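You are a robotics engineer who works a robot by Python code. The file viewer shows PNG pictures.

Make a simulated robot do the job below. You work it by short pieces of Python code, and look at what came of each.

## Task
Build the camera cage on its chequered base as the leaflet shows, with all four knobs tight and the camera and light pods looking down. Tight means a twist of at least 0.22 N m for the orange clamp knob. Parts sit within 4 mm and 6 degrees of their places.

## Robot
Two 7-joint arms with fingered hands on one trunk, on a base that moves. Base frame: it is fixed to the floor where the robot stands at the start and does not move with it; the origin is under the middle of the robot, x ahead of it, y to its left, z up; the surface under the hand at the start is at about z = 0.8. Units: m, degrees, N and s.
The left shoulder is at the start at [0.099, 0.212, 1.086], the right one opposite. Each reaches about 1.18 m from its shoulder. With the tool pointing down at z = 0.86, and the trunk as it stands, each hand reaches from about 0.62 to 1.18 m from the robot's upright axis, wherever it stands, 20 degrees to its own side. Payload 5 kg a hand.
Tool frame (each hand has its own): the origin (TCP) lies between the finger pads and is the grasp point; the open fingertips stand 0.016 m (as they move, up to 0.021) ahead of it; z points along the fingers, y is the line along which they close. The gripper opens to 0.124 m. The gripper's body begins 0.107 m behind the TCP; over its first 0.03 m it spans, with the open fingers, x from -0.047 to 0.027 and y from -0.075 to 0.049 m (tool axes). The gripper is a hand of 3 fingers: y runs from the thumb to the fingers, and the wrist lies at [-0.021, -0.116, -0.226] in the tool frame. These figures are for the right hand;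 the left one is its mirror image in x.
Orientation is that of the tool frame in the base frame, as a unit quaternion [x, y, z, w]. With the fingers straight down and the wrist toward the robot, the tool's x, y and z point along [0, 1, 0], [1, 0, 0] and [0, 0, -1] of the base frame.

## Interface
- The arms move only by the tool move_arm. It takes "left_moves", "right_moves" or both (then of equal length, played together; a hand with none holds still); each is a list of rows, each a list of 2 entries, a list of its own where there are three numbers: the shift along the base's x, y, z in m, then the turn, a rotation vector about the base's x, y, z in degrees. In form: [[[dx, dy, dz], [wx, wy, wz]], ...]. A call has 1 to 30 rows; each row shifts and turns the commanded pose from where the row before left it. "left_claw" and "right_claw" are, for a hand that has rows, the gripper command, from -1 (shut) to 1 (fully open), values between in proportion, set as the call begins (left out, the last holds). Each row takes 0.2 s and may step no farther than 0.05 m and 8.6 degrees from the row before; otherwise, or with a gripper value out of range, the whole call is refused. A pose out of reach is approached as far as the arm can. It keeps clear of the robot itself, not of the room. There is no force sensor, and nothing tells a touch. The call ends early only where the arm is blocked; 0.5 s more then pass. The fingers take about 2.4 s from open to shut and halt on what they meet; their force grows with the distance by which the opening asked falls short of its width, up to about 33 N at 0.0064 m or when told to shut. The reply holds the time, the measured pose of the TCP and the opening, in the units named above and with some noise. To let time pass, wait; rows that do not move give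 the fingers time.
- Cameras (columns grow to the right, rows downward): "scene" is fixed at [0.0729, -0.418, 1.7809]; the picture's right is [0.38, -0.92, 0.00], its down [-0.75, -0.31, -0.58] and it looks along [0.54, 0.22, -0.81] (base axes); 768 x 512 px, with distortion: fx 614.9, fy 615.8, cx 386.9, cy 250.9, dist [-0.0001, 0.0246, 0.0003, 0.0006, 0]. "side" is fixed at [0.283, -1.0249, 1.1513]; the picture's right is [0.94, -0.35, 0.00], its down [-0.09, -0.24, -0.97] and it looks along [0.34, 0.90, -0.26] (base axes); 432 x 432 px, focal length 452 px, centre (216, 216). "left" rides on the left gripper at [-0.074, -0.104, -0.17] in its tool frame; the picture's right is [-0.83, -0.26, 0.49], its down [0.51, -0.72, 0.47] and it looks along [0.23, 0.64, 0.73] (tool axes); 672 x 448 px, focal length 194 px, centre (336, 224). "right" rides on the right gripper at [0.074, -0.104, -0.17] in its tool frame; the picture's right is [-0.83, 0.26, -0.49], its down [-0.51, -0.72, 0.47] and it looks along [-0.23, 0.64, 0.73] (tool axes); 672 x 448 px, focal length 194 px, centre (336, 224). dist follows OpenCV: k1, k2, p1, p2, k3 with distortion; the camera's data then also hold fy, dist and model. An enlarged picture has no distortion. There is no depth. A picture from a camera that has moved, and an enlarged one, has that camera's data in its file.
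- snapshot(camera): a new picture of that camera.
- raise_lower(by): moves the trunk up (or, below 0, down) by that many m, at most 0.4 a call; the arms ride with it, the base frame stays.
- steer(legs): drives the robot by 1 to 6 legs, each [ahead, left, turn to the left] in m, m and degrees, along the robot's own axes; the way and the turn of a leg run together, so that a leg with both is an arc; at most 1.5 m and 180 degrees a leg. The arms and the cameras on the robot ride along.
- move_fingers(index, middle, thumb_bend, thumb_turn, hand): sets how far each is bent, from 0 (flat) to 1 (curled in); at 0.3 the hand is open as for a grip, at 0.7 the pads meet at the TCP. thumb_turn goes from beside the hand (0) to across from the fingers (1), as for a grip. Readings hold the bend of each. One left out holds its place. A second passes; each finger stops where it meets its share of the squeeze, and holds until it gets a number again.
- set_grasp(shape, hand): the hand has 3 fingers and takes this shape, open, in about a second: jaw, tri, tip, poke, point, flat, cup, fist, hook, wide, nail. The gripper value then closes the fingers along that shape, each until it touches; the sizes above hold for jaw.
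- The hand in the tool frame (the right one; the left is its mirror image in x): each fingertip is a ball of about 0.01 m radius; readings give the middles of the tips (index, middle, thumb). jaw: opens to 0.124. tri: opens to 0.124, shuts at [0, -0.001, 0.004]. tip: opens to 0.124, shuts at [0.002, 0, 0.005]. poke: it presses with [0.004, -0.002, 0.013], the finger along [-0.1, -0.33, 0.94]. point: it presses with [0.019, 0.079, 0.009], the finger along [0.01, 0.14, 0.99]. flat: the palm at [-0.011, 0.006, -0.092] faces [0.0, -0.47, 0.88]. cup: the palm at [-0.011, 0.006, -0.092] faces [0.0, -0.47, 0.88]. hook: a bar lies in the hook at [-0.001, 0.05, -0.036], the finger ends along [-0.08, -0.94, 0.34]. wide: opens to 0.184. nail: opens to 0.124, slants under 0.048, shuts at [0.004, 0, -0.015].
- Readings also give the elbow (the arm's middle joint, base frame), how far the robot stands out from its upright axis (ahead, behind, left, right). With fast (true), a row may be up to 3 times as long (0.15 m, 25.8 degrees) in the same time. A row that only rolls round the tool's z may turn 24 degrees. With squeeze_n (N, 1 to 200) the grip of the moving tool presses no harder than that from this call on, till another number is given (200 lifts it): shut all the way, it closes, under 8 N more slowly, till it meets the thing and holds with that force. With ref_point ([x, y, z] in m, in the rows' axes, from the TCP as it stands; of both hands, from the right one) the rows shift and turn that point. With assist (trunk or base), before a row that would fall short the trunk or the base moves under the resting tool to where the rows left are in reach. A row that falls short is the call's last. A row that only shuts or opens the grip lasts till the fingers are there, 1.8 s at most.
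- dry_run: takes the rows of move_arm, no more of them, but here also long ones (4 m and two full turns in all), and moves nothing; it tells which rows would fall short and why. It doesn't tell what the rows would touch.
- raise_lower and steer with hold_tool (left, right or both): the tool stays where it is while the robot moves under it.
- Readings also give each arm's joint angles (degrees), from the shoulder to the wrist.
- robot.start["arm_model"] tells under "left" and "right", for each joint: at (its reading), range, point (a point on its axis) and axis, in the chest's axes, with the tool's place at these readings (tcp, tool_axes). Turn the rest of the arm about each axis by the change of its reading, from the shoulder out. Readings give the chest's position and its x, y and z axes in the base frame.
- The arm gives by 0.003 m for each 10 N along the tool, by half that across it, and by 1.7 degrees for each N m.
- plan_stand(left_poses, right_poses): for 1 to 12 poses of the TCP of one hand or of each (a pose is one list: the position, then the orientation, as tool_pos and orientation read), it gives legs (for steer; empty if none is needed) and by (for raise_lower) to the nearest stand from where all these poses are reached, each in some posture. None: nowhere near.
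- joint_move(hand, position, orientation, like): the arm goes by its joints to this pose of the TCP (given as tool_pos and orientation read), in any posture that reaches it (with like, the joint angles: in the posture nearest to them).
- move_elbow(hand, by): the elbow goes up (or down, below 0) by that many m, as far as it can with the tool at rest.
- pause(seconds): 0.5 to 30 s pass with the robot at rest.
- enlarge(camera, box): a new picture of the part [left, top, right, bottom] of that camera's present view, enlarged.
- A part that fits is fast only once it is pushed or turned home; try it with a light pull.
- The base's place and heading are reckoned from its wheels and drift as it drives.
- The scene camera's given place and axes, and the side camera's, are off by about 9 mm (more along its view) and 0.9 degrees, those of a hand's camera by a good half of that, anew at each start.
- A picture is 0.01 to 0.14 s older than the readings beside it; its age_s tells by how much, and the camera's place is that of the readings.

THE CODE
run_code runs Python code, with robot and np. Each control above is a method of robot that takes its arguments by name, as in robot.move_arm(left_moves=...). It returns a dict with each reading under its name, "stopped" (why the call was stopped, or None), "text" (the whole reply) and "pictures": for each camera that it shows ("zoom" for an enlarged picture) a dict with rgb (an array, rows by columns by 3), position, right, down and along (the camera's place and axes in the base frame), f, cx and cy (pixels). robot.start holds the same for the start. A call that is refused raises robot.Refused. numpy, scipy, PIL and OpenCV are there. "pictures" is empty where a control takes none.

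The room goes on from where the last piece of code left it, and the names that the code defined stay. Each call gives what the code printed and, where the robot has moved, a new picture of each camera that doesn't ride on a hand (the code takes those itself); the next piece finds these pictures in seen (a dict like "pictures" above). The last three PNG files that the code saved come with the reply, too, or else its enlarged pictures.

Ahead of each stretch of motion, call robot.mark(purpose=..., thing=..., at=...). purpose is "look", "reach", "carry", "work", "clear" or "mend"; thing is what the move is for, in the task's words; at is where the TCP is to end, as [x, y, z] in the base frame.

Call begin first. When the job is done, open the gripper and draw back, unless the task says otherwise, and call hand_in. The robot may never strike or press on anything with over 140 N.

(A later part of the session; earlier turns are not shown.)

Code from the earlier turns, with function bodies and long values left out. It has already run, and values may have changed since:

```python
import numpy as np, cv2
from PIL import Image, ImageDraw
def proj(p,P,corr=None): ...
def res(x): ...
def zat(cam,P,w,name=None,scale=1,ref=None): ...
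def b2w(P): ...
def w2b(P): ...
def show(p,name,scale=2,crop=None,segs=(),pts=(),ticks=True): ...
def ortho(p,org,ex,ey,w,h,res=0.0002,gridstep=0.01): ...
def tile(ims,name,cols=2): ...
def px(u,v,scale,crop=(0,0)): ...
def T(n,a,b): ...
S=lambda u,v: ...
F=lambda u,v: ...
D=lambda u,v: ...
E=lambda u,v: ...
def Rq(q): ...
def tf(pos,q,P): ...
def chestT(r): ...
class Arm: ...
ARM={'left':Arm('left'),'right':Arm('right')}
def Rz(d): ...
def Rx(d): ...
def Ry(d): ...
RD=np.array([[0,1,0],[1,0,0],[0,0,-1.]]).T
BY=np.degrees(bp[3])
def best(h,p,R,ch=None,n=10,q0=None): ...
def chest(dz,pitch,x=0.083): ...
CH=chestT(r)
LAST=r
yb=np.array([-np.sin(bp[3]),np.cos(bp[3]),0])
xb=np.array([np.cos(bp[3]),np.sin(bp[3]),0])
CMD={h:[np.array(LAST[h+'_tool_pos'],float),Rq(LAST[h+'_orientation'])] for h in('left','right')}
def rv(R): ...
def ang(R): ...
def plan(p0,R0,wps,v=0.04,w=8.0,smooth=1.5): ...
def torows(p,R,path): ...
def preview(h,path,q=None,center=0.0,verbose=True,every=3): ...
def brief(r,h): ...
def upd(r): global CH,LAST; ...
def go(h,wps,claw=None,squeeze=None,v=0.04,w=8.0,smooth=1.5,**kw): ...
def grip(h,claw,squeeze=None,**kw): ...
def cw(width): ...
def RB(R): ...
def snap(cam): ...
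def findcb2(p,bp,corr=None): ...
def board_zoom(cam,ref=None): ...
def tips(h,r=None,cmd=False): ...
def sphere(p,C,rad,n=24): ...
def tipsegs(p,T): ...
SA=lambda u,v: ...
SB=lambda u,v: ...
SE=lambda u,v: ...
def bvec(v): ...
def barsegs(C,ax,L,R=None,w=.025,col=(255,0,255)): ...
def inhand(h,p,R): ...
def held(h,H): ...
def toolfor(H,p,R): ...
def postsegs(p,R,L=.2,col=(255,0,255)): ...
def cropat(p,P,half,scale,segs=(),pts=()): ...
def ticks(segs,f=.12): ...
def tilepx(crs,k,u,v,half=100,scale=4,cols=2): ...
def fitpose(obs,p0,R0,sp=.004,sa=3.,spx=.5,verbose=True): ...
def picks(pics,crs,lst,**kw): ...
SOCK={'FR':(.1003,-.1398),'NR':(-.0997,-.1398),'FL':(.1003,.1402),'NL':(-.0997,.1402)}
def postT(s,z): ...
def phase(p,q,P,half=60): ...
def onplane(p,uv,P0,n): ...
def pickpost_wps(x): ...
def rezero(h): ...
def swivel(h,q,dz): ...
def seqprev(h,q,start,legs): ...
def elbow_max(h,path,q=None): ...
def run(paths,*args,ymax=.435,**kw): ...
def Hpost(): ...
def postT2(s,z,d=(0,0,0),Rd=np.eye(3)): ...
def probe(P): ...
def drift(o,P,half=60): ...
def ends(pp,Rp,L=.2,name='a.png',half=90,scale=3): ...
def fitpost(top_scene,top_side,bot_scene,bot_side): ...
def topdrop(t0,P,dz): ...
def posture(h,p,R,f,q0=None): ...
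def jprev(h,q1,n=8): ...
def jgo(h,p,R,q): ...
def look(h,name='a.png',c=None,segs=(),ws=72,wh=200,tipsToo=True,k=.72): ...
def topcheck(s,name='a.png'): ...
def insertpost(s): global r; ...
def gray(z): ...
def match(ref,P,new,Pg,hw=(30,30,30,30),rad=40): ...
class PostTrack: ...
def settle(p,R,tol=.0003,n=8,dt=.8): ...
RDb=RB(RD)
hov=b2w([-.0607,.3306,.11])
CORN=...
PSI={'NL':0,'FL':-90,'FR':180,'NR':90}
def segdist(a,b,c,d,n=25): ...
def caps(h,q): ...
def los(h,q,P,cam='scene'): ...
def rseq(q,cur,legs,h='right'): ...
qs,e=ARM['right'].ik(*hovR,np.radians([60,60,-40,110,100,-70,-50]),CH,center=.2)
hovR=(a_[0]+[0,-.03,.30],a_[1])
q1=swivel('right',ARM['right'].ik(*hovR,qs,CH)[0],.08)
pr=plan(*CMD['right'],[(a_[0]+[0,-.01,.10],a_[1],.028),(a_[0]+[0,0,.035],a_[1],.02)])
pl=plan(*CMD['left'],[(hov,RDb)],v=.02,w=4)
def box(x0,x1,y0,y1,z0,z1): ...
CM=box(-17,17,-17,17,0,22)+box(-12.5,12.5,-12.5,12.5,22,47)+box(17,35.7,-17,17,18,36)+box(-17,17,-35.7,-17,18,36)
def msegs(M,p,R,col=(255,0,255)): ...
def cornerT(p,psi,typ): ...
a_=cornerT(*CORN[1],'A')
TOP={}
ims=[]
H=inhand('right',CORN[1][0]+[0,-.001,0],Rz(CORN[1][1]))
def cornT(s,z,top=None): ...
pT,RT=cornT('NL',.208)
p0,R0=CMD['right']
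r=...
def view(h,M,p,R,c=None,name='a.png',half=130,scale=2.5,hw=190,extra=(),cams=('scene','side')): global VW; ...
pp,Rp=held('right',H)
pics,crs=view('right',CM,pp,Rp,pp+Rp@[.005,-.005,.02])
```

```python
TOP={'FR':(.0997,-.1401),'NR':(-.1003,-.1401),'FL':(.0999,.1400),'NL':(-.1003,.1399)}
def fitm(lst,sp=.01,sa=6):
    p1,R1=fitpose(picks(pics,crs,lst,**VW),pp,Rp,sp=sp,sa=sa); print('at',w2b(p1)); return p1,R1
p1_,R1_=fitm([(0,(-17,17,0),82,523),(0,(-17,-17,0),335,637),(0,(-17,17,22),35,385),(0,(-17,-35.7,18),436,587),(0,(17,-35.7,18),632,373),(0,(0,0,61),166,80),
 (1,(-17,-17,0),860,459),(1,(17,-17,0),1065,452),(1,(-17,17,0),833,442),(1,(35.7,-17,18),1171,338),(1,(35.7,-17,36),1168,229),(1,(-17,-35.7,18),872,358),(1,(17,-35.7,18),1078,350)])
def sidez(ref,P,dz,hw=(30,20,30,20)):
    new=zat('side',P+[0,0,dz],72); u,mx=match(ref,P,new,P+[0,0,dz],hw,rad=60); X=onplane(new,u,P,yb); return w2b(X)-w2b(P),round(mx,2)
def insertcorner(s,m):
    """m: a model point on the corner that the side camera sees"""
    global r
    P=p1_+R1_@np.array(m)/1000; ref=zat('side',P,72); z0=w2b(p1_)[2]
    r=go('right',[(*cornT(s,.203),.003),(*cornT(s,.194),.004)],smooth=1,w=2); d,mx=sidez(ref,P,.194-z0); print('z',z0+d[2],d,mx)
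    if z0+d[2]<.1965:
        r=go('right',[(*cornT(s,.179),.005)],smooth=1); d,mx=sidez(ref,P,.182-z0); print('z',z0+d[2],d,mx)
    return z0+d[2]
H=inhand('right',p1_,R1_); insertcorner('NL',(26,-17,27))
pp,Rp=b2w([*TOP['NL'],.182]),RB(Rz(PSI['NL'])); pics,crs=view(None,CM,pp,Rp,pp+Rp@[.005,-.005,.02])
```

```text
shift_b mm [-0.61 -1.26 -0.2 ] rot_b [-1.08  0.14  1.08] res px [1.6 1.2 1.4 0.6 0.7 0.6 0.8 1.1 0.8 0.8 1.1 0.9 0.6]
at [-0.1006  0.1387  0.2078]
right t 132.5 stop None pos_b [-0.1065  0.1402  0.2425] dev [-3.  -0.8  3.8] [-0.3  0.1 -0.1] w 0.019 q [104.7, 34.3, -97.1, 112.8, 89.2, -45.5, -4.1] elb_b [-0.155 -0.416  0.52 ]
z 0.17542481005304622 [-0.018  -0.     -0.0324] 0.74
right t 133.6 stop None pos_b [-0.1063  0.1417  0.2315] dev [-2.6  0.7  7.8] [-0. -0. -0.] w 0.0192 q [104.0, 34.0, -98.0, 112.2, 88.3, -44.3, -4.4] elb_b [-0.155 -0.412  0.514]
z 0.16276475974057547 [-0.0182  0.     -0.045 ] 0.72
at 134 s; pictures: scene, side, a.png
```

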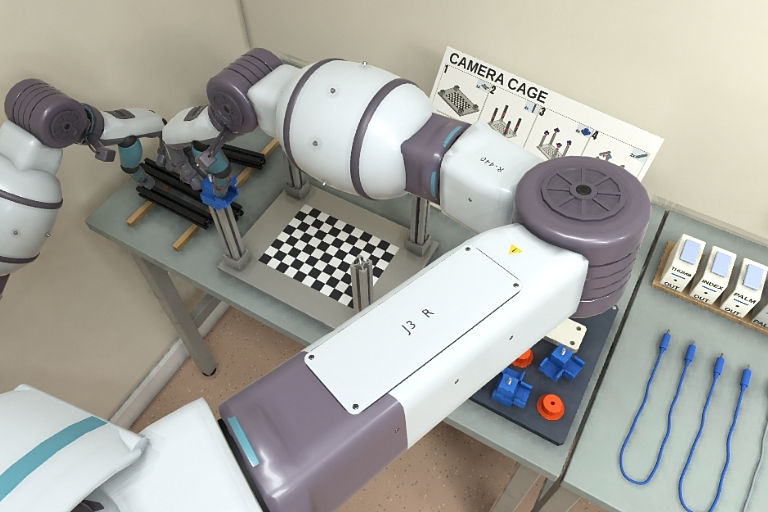

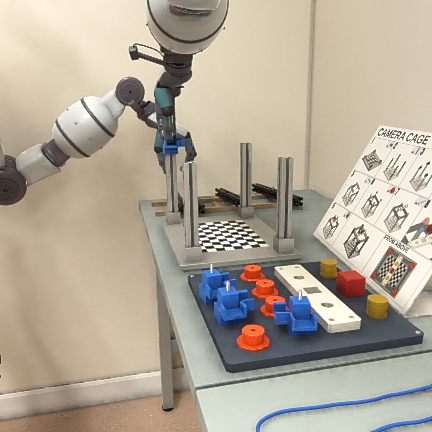

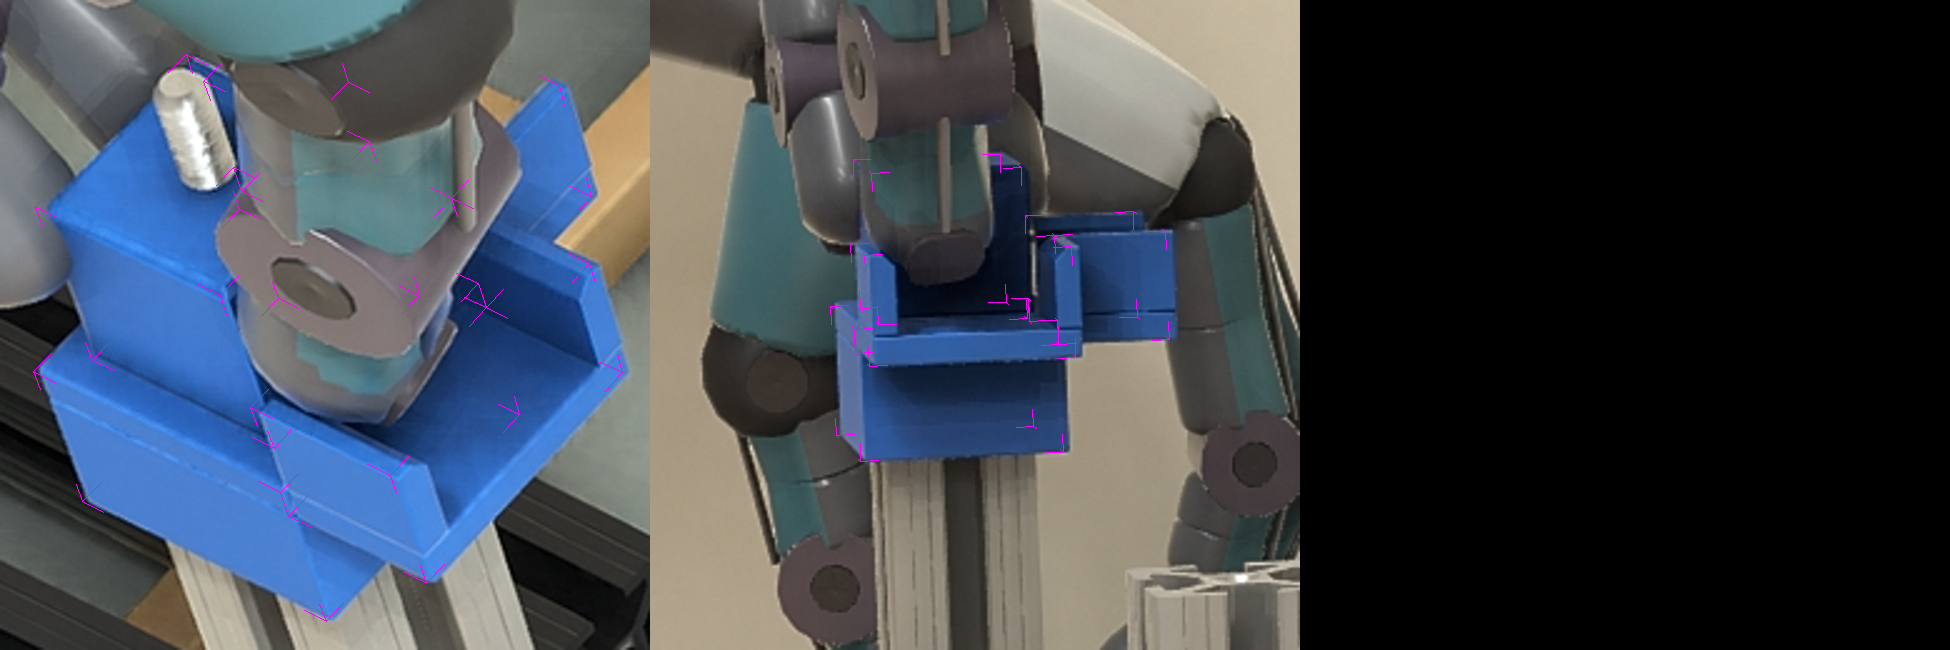

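```python
def match(ref,P,new,Pg,hw=(30,30,30,30),rad=40):
    u=proj(ref,P); ui=np.round(u).astype(int); l,t,r_,b_=hw
    A_=ref['rgb'][ui[1]-t:ui[1]+b_,ui[0]-l:ui[0]+r_].astype(np.float32)
    g=np.round(proj(new,Pg)).astype(int); x0=max(g[0]-l-rad,0); y0=max(g[1]-t-rad,0)
    B_=new['rgb'][y0:g[1]+b_+rad,x0:g[0]+r_+rad].astype(np.float32)
    m=cv2.matchTemplate(B_,A_,cv2.TM_CCOEFF_NORMED); _,mx,_,(x_,y_)=cv2.minMaxLoc(m)
    sub=lambda a_,b_,c_:(a_-c_)/(2*(a_-2*b_+c_))
    dx=sub(*m[y_,x_-1:x_+2]) if 0<x_<m.shape[1]-1 else 0; dy=sub(*m[y_-1:y_+2,x_]) if 0<y_<m.shape[0]-1 else 0
    return np.array([x0+x_+dx+l,y0+y_+dy+t])+(u-ui),mx
def blue(z):
    a_=z['rgb'].astype(np.float32); m=np.clip((a_[...,2]-a_[...,0])/(a_[...,2]+15)*2.2-.3,0,1)*(a_[...,2]>a_[...,1]*1.15)
    q=dict(z); q['rgb']=np.repeat((m*255)[...,None],3,2); return q
def sidez(ref,P,dz,hw=(50,25,50,15),f=blue):
    new=zat('side',P+[0,0,dz],72); u,mx=match(f(ref),P,f(new),P+[0,0,dz],hw,rad=28); X=onplane(new,u,P,yb); return w2b(X)-w2b(P),round(mx,2)
def release(h,w,up=.002):
    return go(h,[(CMD[h][0]+[0,0,up],None,.003,1.5)],claw=cw(w),smooth=.5)
def fetchcorner(c,typ,via):
    global r,H
    p0,R0=CMD['right']; a_=cornerT(*CORN[c],typ)
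    robot.mark(purpose='reach',thing='next blue corner piece',at=a_[0].tolist())
    wps=[(p0+[0,0,.004],R0,.004,1.5),(p0+[0,0,.05],R0,.025)]+via+[(a_[0]+[0,0,.08],a_[1]),(a_[0]+[0,0,.025],a_[1],.025),(*a_,.012)]
    r=go('right',wps,claw=cw(.034)); r=grip('right',-1,squeeze=8); print(r['right_fingertips'])
    H=inhand('right',CORN[c][0],Rz(CORN[c][1])); H=(H[0]+[0,-.001,0],H[1])
    return look('right',segs=ticks(msegs(CM,CORN[c][0],Rz(CORN[c][1]))))
a,b,e=fetchcorner(2,'A',[(b2w([-.1,-.2,.27]),RB(Rz(92)@RD))])
```

```text
right t 139.4 stop None pos_b [-0.1087 -0.3311  0.049 ] dev [-4.2  0.5  5.1] [-0.1 -0.1  0. ] w 0.0347 q [86.3, 76.1, -99.4, 104.4, 118.9, -50.9, -81.5] elb_b [-0.402 -0.66   0.471]
right t 140.5 stop None pos_b [-0.1087 -0.3312  0.0491] dev [-4.2  0.4  5.2] [-0.1 -0.1  0. ] w 0.0221 q [86.4, 76.1, -99.4, 104.5, 118.8, -50.9, -81.5] elb_b [-0.402 -0.663  0.474]
[[0.0081, 0.0171, 0.005], [-0.0152, 0.0199, 0.0053], [0.0005, -0.023, 0.0027]]
at 141 s; pictures: scene, side, a.png
```

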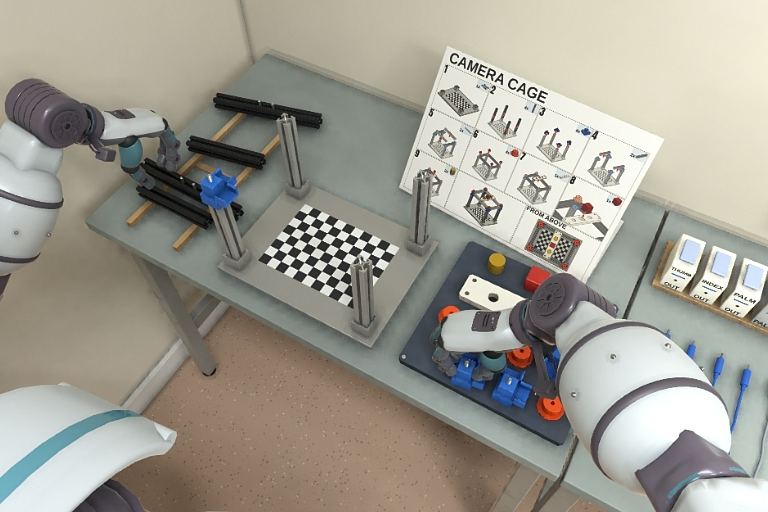

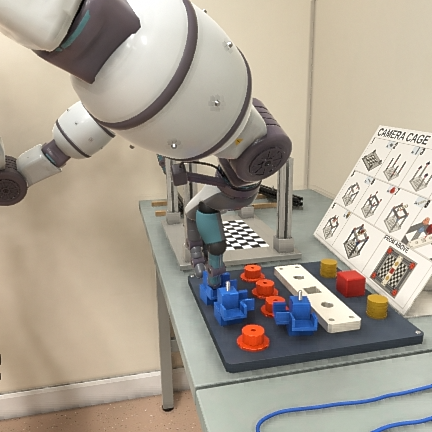

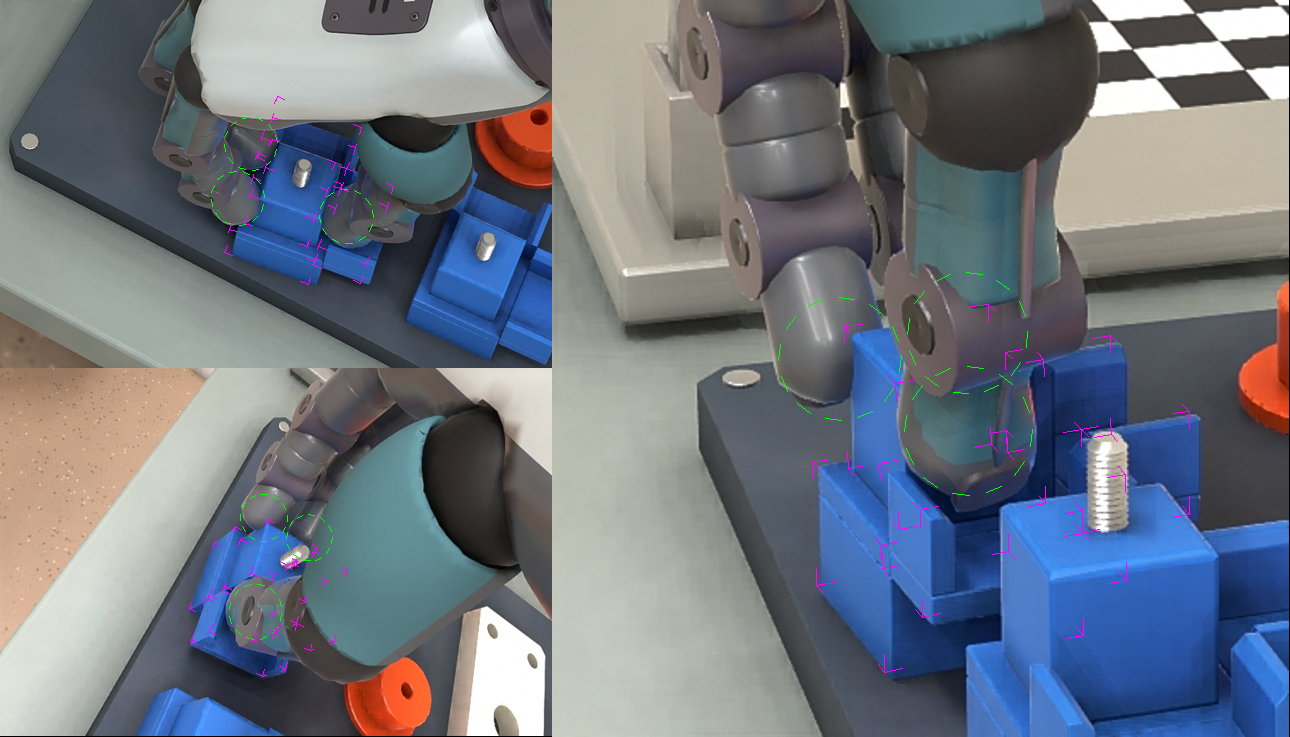

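```python
import inspect
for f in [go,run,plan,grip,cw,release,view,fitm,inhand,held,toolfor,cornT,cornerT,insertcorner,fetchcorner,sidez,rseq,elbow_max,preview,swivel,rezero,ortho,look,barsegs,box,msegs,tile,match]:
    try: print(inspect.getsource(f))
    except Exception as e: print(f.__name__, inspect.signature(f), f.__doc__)
print(H)
print(CMD)
brief(LAST) if isinstance(LAST,dict) else print(LAST)
```

```text
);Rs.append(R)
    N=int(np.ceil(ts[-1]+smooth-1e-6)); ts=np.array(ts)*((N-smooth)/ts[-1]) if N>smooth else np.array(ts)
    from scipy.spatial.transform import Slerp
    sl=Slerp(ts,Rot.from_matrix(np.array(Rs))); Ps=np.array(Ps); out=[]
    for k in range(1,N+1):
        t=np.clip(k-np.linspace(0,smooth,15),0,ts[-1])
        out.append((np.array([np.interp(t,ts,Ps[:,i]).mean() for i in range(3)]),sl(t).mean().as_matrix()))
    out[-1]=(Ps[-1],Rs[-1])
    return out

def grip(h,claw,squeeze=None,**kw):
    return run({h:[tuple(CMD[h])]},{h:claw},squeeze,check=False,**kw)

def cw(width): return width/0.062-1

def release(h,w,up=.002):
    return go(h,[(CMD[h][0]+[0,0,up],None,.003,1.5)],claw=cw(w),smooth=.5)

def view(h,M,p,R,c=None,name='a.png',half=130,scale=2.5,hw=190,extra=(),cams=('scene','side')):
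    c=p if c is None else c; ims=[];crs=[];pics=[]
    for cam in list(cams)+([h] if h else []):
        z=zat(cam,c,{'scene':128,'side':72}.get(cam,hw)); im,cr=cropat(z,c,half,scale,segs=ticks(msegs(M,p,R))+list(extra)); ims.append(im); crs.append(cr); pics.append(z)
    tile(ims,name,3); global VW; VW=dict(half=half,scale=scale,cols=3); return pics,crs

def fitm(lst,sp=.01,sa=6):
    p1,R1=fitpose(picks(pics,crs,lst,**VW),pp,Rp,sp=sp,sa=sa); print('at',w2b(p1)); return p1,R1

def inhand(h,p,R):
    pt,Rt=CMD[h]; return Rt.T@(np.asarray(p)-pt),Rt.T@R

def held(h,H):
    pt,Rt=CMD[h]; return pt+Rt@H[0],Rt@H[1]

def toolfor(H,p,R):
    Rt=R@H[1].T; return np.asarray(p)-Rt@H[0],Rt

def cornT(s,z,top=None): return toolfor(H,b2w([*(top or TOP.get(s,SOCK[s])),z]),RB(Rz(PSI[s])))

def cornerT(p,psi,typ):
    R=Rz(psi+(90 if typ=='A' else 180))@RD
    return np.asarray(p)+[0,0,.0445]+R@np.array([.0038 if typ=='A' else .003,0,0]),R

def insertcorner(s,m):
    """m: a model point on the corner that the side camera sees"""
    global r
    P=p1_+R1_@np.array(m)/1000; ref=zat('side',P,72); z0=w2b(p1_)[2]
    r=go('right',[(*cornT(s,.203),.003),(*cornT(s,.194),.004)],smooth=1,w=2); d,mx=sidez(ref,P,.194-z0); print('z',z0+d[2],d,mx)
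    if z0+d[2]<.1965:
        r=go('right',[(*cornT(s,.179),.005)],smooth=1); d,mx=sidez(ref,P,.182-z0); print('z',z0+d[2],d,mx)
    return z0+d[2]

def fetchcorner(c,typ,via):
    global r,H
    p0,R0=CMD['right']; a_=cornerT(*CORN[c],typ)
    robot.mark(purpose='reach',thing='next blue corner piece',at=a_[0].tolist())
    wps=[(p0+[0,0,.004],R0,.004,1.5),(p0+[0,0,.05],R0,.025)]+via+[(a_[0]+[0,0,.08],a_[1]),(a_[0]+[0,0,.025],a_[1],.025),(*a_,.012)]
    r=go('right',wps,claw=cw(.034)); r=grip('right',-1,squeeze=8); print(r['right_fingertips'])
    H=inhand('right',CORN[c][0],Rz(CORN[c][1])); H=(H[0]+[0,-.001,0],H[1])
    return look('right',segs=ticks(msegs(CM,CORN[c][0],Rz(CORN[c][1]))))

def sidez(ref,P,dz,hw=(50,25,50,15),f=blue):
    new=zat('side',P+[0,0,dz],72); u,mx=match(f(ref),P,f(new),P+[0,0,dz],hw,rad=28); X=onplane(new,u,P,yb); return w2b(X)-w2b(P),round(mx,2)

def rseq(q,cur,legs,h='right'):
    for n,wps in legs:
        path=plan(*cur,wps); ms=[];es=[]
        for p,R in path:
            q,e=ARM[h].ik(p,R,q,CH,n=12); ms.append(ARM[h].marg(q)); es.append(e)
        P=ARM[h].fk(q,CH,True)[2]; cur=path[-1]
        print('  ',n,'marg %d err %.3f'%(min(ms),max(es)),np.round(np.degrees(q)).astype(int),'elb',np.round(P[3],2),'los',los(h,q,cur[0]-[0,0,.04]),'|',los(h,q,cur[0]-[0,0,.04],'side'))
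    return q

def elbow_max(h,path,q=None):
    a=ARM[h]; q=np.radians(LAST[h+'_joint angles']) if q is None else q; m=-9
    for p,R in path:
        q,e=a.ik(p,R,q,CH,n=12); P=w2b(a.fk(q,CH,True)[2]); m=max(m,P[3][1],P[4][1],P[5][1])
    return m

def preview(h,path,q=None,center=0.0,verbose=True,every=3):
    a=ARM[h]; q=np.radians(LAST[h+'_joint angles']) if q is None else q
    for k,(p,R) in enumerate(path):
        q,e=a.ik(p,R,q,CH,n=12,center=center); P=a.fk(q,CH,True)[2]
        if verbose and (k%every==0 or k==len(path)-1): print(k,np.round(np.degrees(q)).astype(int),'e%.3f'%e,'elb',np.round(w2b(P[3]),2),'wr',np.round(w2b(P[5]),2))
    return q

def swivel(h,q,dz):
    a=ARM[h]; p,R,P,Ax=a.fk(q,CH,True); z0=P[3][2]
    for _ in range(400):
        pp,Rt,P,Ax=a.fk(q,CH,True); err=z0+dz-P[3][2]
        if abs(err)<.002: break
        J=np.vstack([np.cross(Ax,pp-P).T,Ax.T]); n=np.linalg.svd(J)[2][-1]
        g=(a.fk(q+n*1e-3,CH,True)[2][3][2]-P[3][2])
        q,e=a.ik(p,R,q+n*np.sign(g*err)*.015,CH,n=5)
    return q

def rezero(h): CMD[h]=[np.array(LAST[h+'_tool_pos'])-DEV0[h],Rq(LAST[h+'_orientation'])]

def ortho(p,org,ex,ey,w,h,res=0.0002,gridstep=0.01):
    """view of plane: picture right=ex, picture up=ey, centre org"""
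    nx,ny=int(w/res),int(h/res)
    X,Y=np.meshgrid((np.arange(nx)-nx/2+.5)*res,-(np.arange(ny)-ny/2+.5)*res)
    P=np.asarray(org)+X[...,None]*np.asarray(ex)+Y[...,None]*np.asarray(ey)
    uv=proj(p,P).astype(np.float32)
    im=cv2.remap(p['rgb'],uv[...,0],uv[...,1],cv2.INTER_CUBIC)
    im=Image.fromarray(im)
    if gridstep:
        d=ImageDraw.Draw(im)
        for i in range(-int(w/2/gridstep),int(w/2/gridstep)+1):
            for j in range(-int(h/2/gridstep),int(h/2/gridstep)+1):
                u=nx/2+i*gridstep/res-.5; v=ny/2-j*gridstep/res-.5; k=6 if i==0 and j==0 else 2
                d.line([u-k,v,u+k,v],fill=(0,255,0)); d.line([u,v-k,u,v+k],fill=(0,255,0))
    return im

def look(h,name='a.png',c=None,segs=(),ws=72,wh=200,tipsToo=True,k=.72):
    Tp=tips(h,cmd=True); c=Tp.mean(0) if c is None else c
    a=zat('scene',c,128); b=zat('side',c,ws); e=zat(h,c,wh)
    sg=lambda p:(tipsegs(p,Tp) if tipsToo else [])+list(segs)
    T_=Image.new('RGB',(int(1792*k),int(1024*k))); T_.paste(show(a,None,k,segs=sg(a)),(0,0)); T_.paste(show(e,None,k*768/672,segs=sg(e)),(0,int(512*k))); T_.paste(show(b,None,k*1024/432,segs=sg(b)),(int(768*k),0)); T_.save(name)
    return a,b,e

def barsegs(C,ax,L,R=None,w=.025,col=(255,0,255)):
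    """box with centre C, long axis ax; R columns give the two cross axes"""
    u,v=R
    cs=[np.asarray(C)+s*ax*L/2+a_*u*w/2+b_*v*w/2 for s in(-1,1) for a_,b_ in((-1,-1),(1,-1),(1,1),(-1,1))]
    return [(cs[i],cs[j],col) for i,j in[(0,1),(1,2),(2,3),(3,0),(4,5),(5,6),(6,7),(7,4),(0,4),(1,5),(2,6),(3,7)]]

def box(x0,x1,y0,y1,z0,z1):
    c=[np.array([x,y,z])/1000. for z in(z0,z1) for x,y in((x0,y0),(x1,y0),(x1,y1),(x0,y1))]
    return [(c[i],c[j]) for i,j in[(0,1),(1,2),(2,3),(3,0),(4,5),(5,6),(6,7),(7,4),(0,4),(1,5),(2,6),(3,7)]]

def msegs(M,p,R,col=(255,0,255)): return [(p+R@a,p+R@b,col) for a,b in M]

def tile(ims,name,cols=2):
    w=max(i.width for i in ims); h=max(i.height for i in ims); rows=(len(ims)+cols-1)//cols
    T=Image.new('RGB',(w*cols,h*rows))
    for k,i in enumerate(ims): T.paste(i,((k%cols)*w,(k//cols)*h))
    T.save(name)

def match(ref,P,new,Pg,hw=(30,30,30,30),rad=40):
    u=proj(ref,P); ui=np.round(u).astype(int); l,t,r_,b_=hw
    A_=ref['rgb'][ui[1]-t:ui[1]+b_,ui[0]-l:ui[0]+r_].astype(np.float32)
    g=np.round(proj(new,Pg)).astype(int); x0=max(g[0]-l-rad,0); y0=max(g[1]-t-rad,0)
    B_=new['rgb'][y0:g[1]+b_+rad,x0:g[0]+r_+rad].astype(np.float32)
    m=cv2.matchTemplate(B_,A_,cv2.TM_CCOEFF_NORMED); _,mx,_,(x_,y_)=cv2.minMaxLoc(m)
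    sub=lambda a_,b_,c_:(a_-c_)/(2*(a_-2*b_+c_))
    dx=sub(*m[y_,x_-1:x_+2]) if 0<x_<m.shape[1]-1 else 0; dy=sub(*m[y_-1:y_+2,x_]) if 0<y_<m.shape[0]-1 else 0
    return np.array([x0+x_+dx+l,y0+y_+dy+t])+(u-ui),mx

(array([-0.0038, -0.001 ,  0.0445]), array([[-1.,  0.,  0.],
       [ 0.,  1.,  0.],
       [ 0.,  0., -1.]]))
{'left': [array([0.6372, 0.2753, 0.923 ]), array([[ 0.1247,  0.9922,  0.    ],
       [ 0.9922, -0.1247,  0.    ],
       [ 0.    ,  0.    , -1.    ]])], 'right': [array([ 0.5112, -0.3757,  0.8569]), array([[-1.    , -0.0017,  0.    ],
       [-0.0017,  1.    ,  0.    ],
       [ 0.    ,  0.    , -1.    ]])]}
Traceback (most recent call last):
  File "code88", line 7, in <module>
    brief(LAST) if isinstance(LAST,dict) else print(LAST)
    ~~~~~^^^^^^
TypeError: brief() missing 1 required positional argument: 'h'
at 141 s; pictures: none, as the robot has not moved
```

```python
s=robot.snapshot(camera='scene'); Image.fromarray(s['pictures']['scene']['rgb']).resize((1536,1024),Image.LANCZOS).save('s.png')
print(s['text'][:1800])
```

```text
taken
at 141 s; pictures: s.png
```

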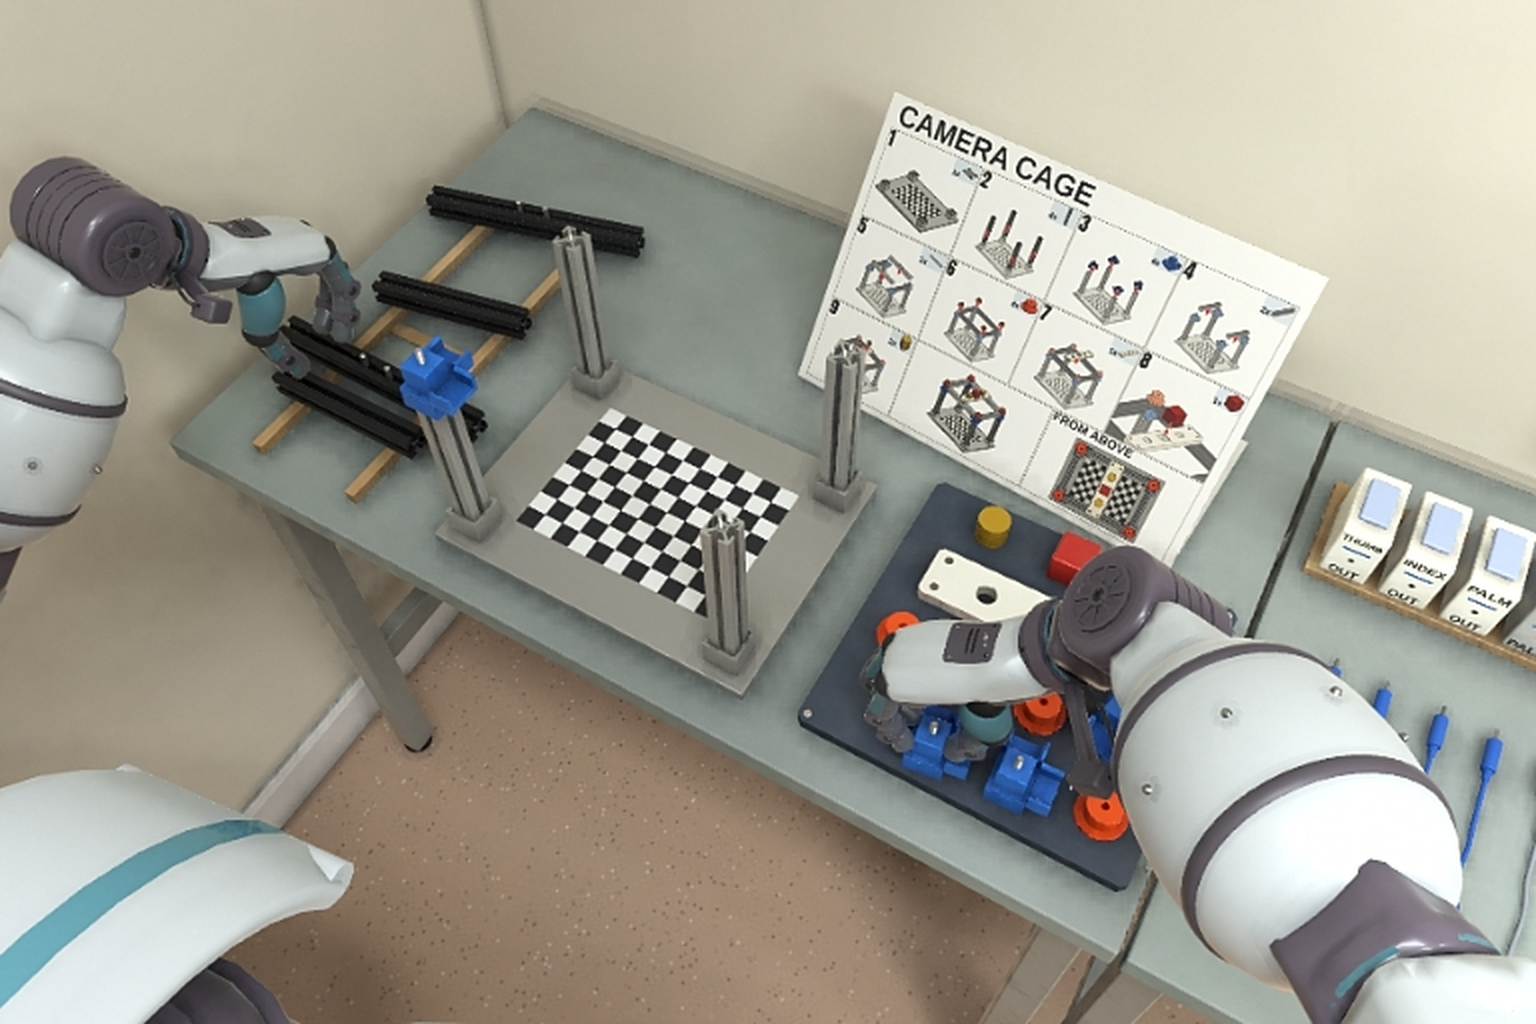

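```python
p0,R0=CMD['right']; pT,RT=cornT('FL',.208)
wps=[(p0+[0,0,.03],R0,.02),(p0+[0,-.005,.215],R0),(b2w([-.04,-.16,.295]),Rz(BY+55)@RD),(pT+bvec([0,-.02,.03]),RT),(pT,RT,.015)]
q=rseq(np.radians(LAST['right_joint angles']),CMD['right'],[('FL',wps)])
robot.mark(purpose='carry',thing='blue corner piece to the far left post',at=pT.tolist())
r=go('right',wps)
pp,Rp=held('right',H); pics,crs=view('right',CM,pp,Rp,pp+Rp@[.005,-.005,.02])
```

```text
FL marg 22 err 0.000 [105  21 -95  94  52 -80  85] elb [ 0.5  -0.35  1.33] los bulge -0.004 | palm 0.098
right t 146.0 stop None pos_b [0.0971 0.1446 0.2569] dev [-3.6  1.3  4.4] [ 0.   0.  -0.1] w 0.0164 q [104.3, 20.7, -94.5, 94.1, 51.9, -80.6, 85.6] elb_b [-0.126 -0.308  0.521]
at 146 s; pictures: scene, side, a.png
```

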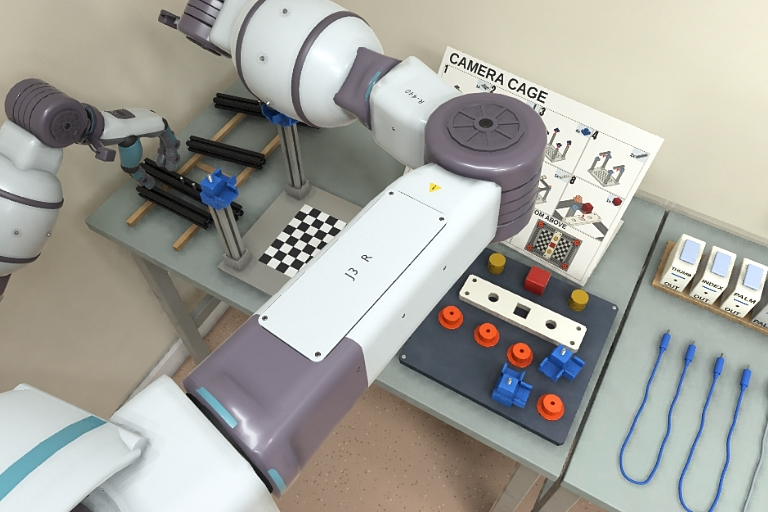

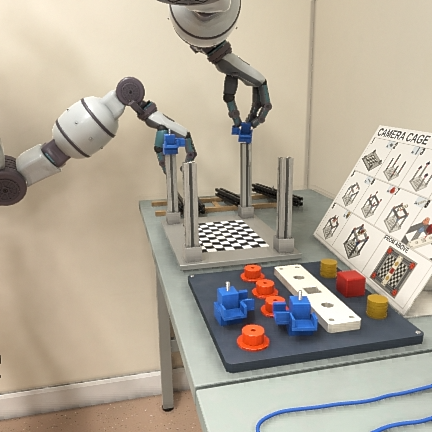

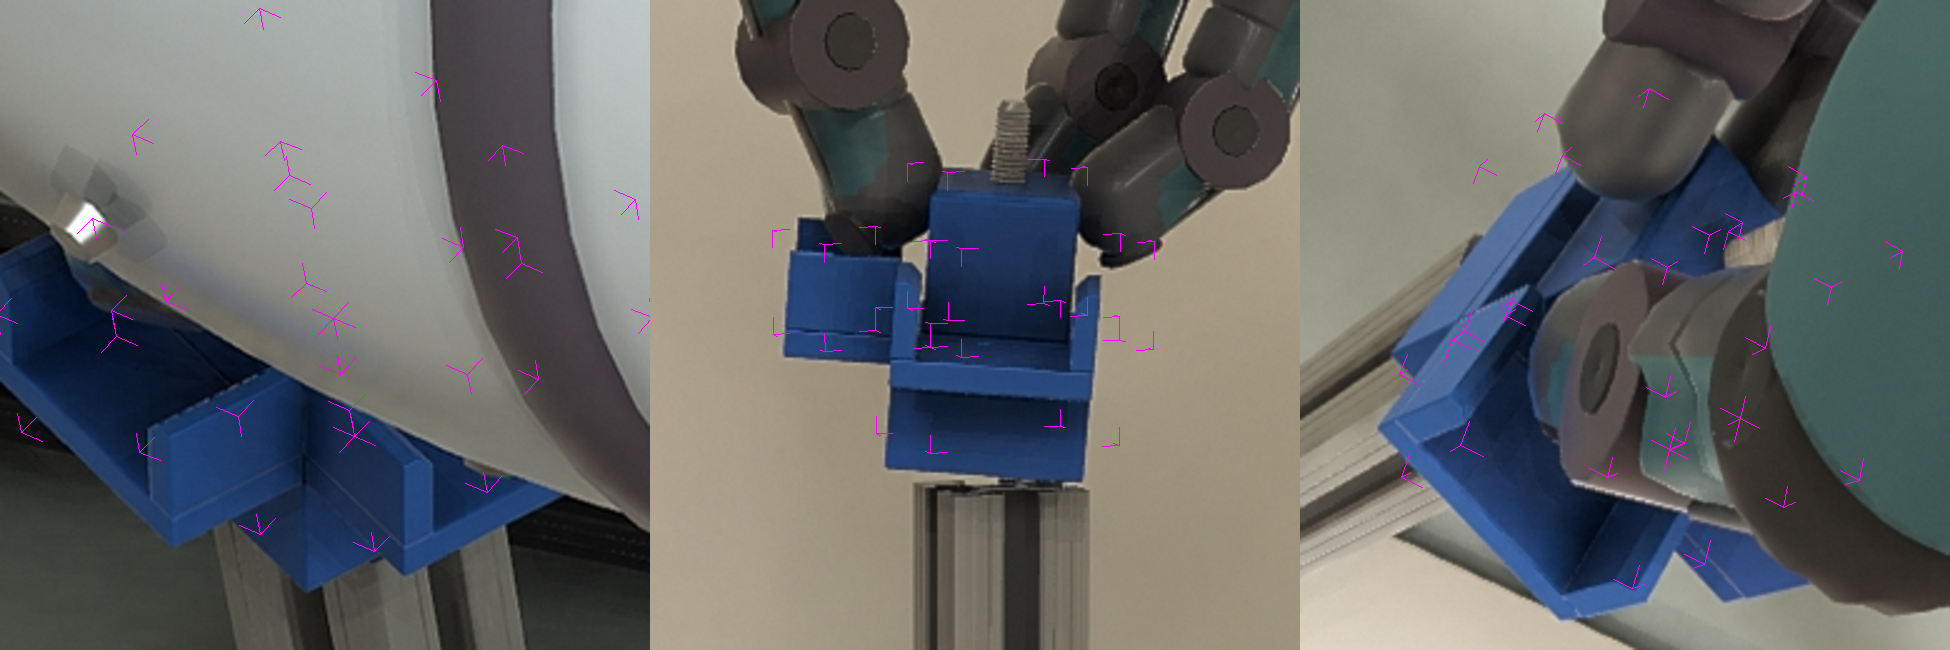

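```python
print(np.round(np.array(CM)[[0,12,24,36,48]]*1000,1).tolist() if len(CM)>48 else len(CM))
p1_,R1_=fitm([(1,(17,-17,0),886,467),(1,(17,17,0),1083,481),(1,(35.7,-17,18),891,386),(1,(35.7,17,18),1091,397),(1,(12.5,-12.5,47),930,195),(1,(12.5,12.5,47),1080,199),(1,(0,0,61),1012,101),(1,(17,-35.7,18),784,356),
 (0,(17,-17,0),308,591),(0,(17,-35.7,18),174,546),(0,(35.7,-17,18),406,575),(0,(17,-17,18),304,481),(2,(17,-35.7,18),1563,619),(2,(-17,-35.7,18),1379,428)],sa=30)
print(LAST['right_fingertips'])
pp,Rp=p1_,R1_
pics,crs=view('right',CM,pp,Rp,pp+Rp@[.005,-.005,.02])
```

```text
48
shift_b mm [-3.13 -0.56 -2.06] rot_b [  6.85   3.67 -16.21] res px [1.5 1.6 0.7 1.3 1.5 1.8 1.1 1.  0.2 2.1 1.5 1.4 3.6 2.8]
at [0.0968 0.1394 0.2059]
[[0.0084, 0.0098, 0.0032], [-0.0144, 0.0188, 0.0056], [-0.0001, -0.02, 0.0024]]
at 146 s; pictures: a.png
```

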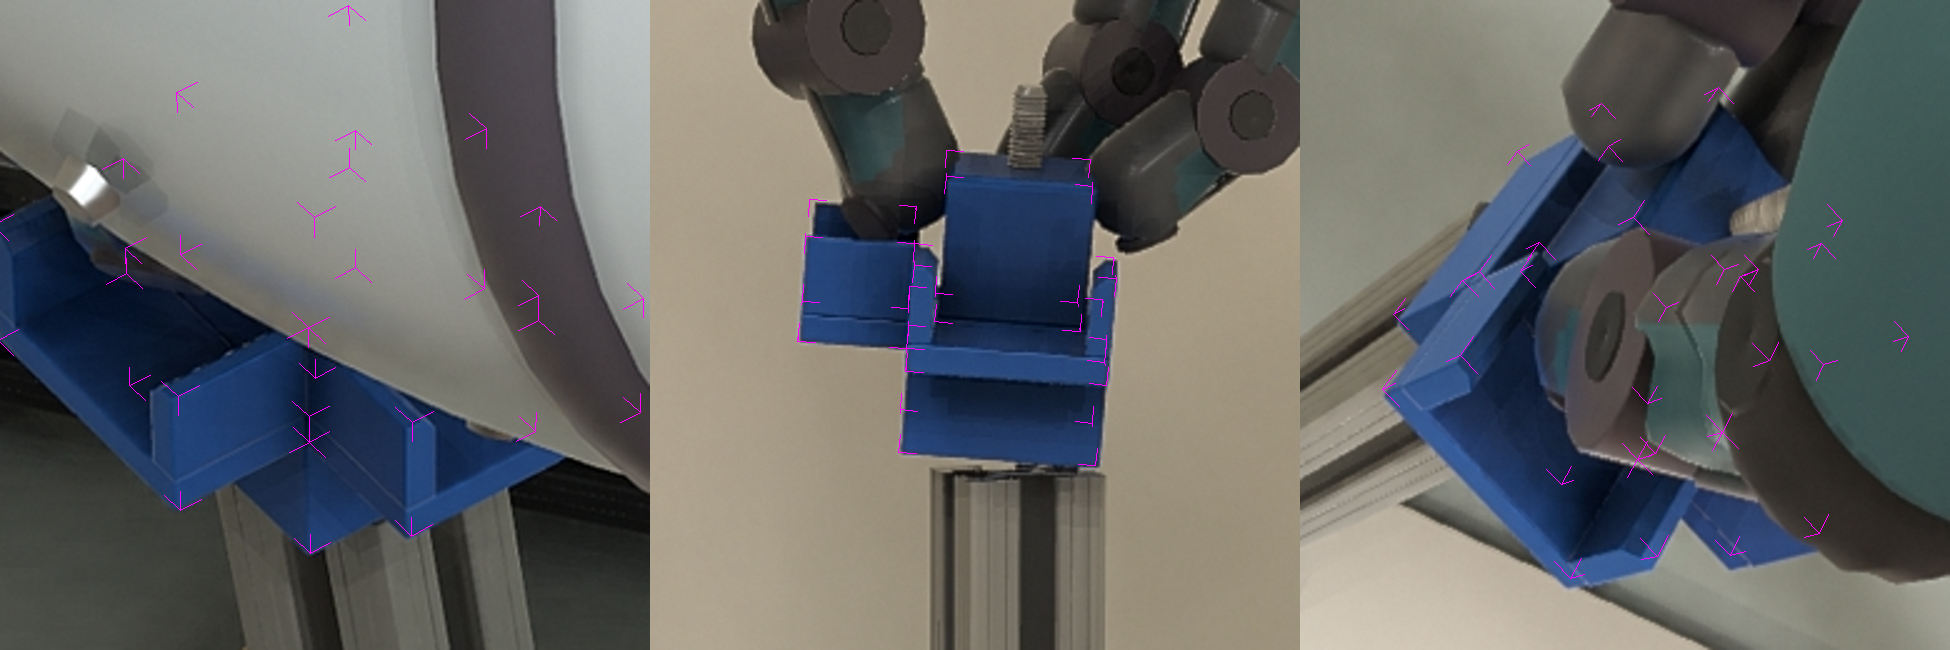

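```python
H=inhand('right',p1_,R1_)
pT,RT=cornT('FL',.2065)
q=rseq(np.radians(LAST['right_joint angles']),CMD['right'],[('FL',[(pT,RT)])])
robot.mark(purpose='carry',thing='blue corner piece onto the far left post',at=cornT('FL',.182)[0].tolist())
r=go('right',[(pT,RT,.006)],w=4)
pp,Rp=held('right',H); pics,crs=view('right',CM,pp,Rp,pp+Rp@[.005,-.005,.02]); print(r['right_fingertips'])
```

```text
FL marg 35 err 0.000 [106  21 -98  95  50 -74  71] elb [ 0.49 -0.35  1.34] los bulge -0.007 | palm 0.099
right t 147.5 stop None pos_b [0.0963 0.1514 0.2571] dev [-2.5  1.3  4.8] [ 0.  -0.3 -0. ] w 0.0145 q [106.5, 20.8, -97.7, 95.7, 49.9, -74.5, 71.7] elb_b [-0.124 -0.306  0.531]
[[0.0093, 0.009, 0.003], [-0.015, 0.0184, 0.0046], [-0.0003, -0.0195, 0.0038]]
at 148 s; pictures: scene, side, a.png
```

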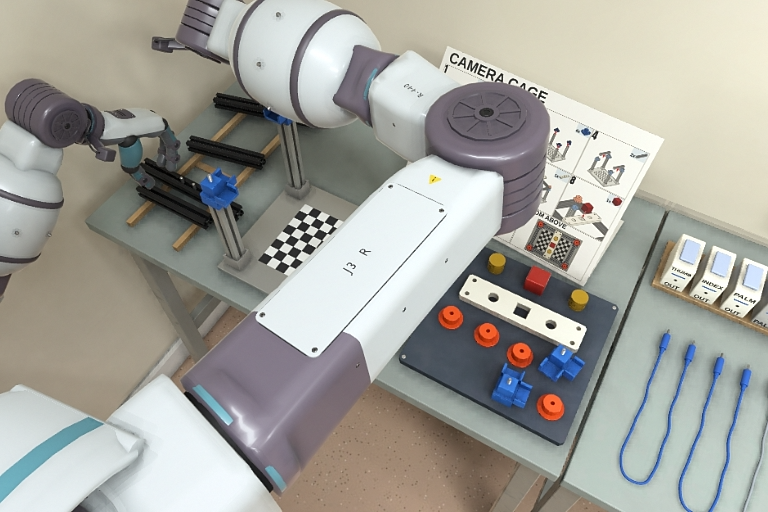

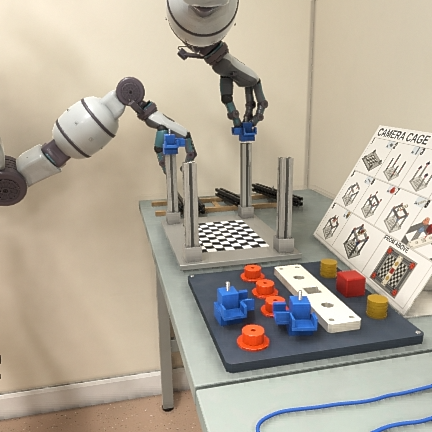

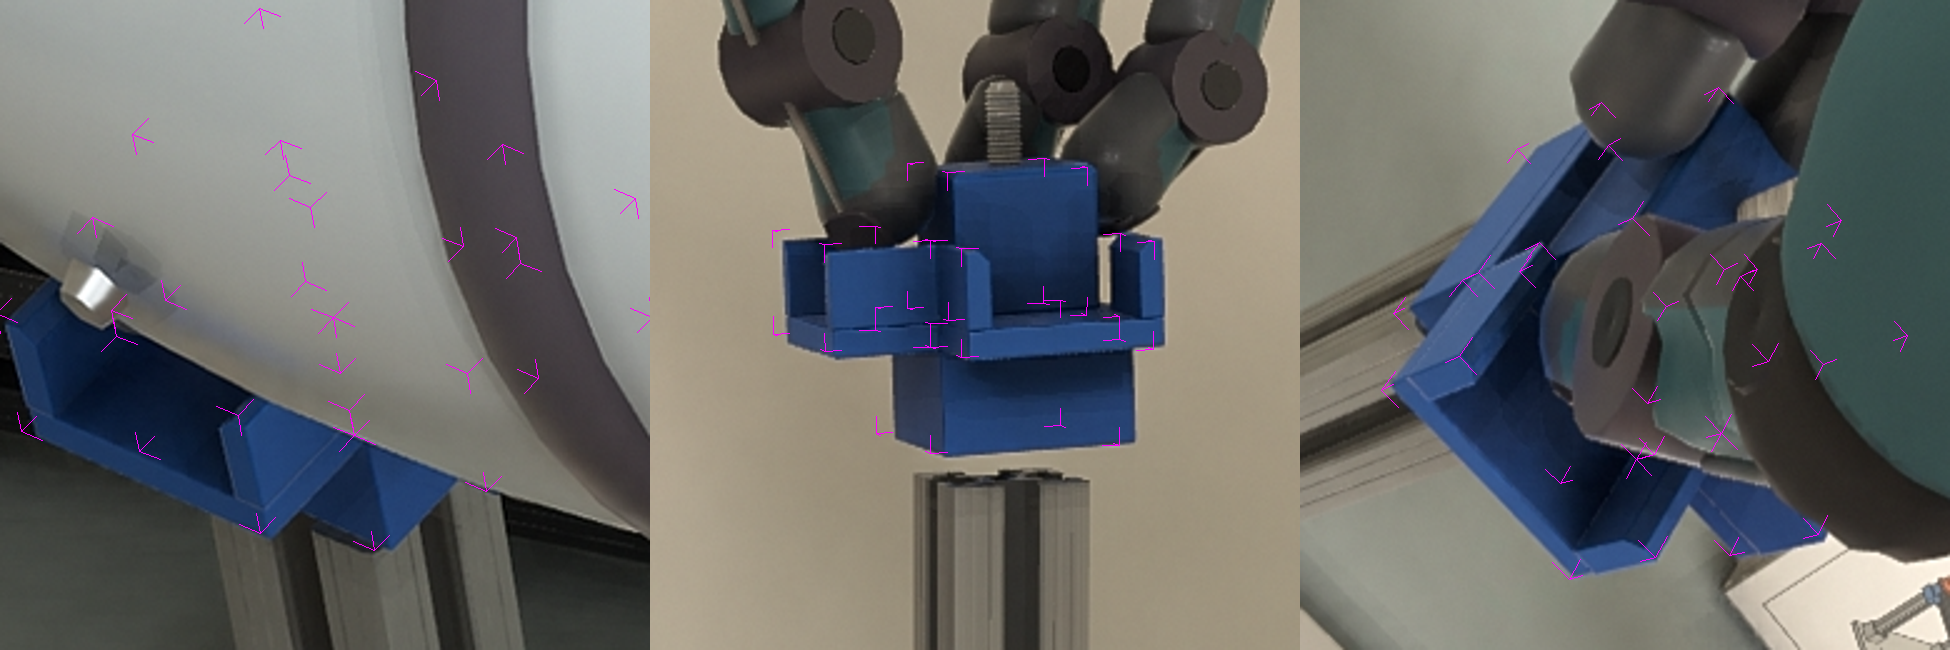

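```python
p1_,R1_=fitm([(1,(17,-17,0),946,457),(1,(17,17,0),1135,442),(1,(-17,-17,0),895,437),(1,(35.7,-17,18),969,358),(1,(35.7,17,18),1164,346),(1,(12.5,-12.5,47),954,177),(1,(12.5,12.5,47),1096,168),(1,(0,0,61),1001,81),(1,(17,-35.7,18),838,359),(1,(-17,-35.7,18),788,342),
 (0,(17,-17,0),391,549),(0,(17,-35.7,18),272,537),(0,(-17,-35.7,18),36,434),(2,(17,-35.7,18),1585,574),(2,(-17,-35.7,18),1394,379)],sa=10)
PM=box(-12.5,12.5,-12.5,12.5,-30,0)
ex=ticks(msegs(PM,b2w([*TOP['FL'],.2]),RB(np.eye(3)),(0,255,0)))
pp,Rp=p1_,R1_
pics,crs=view('right',CM,pp,Rp,pp+Rp@[.005,-.005,.015],extra=ex)
```

```text
shift_b mm [ 2.6  -1.66 -0.06] rot_b [-0.23 -1.98 -1.5 ] res px [0.6 0.2 0.1 1.1 0.4 0.6 1.  1.2 1.2 0.1 1.5 1.2 2.4 4.8 1.4]
at [0.1025 0.1383 0.2064]
at 148 s; pictures: a.png
```

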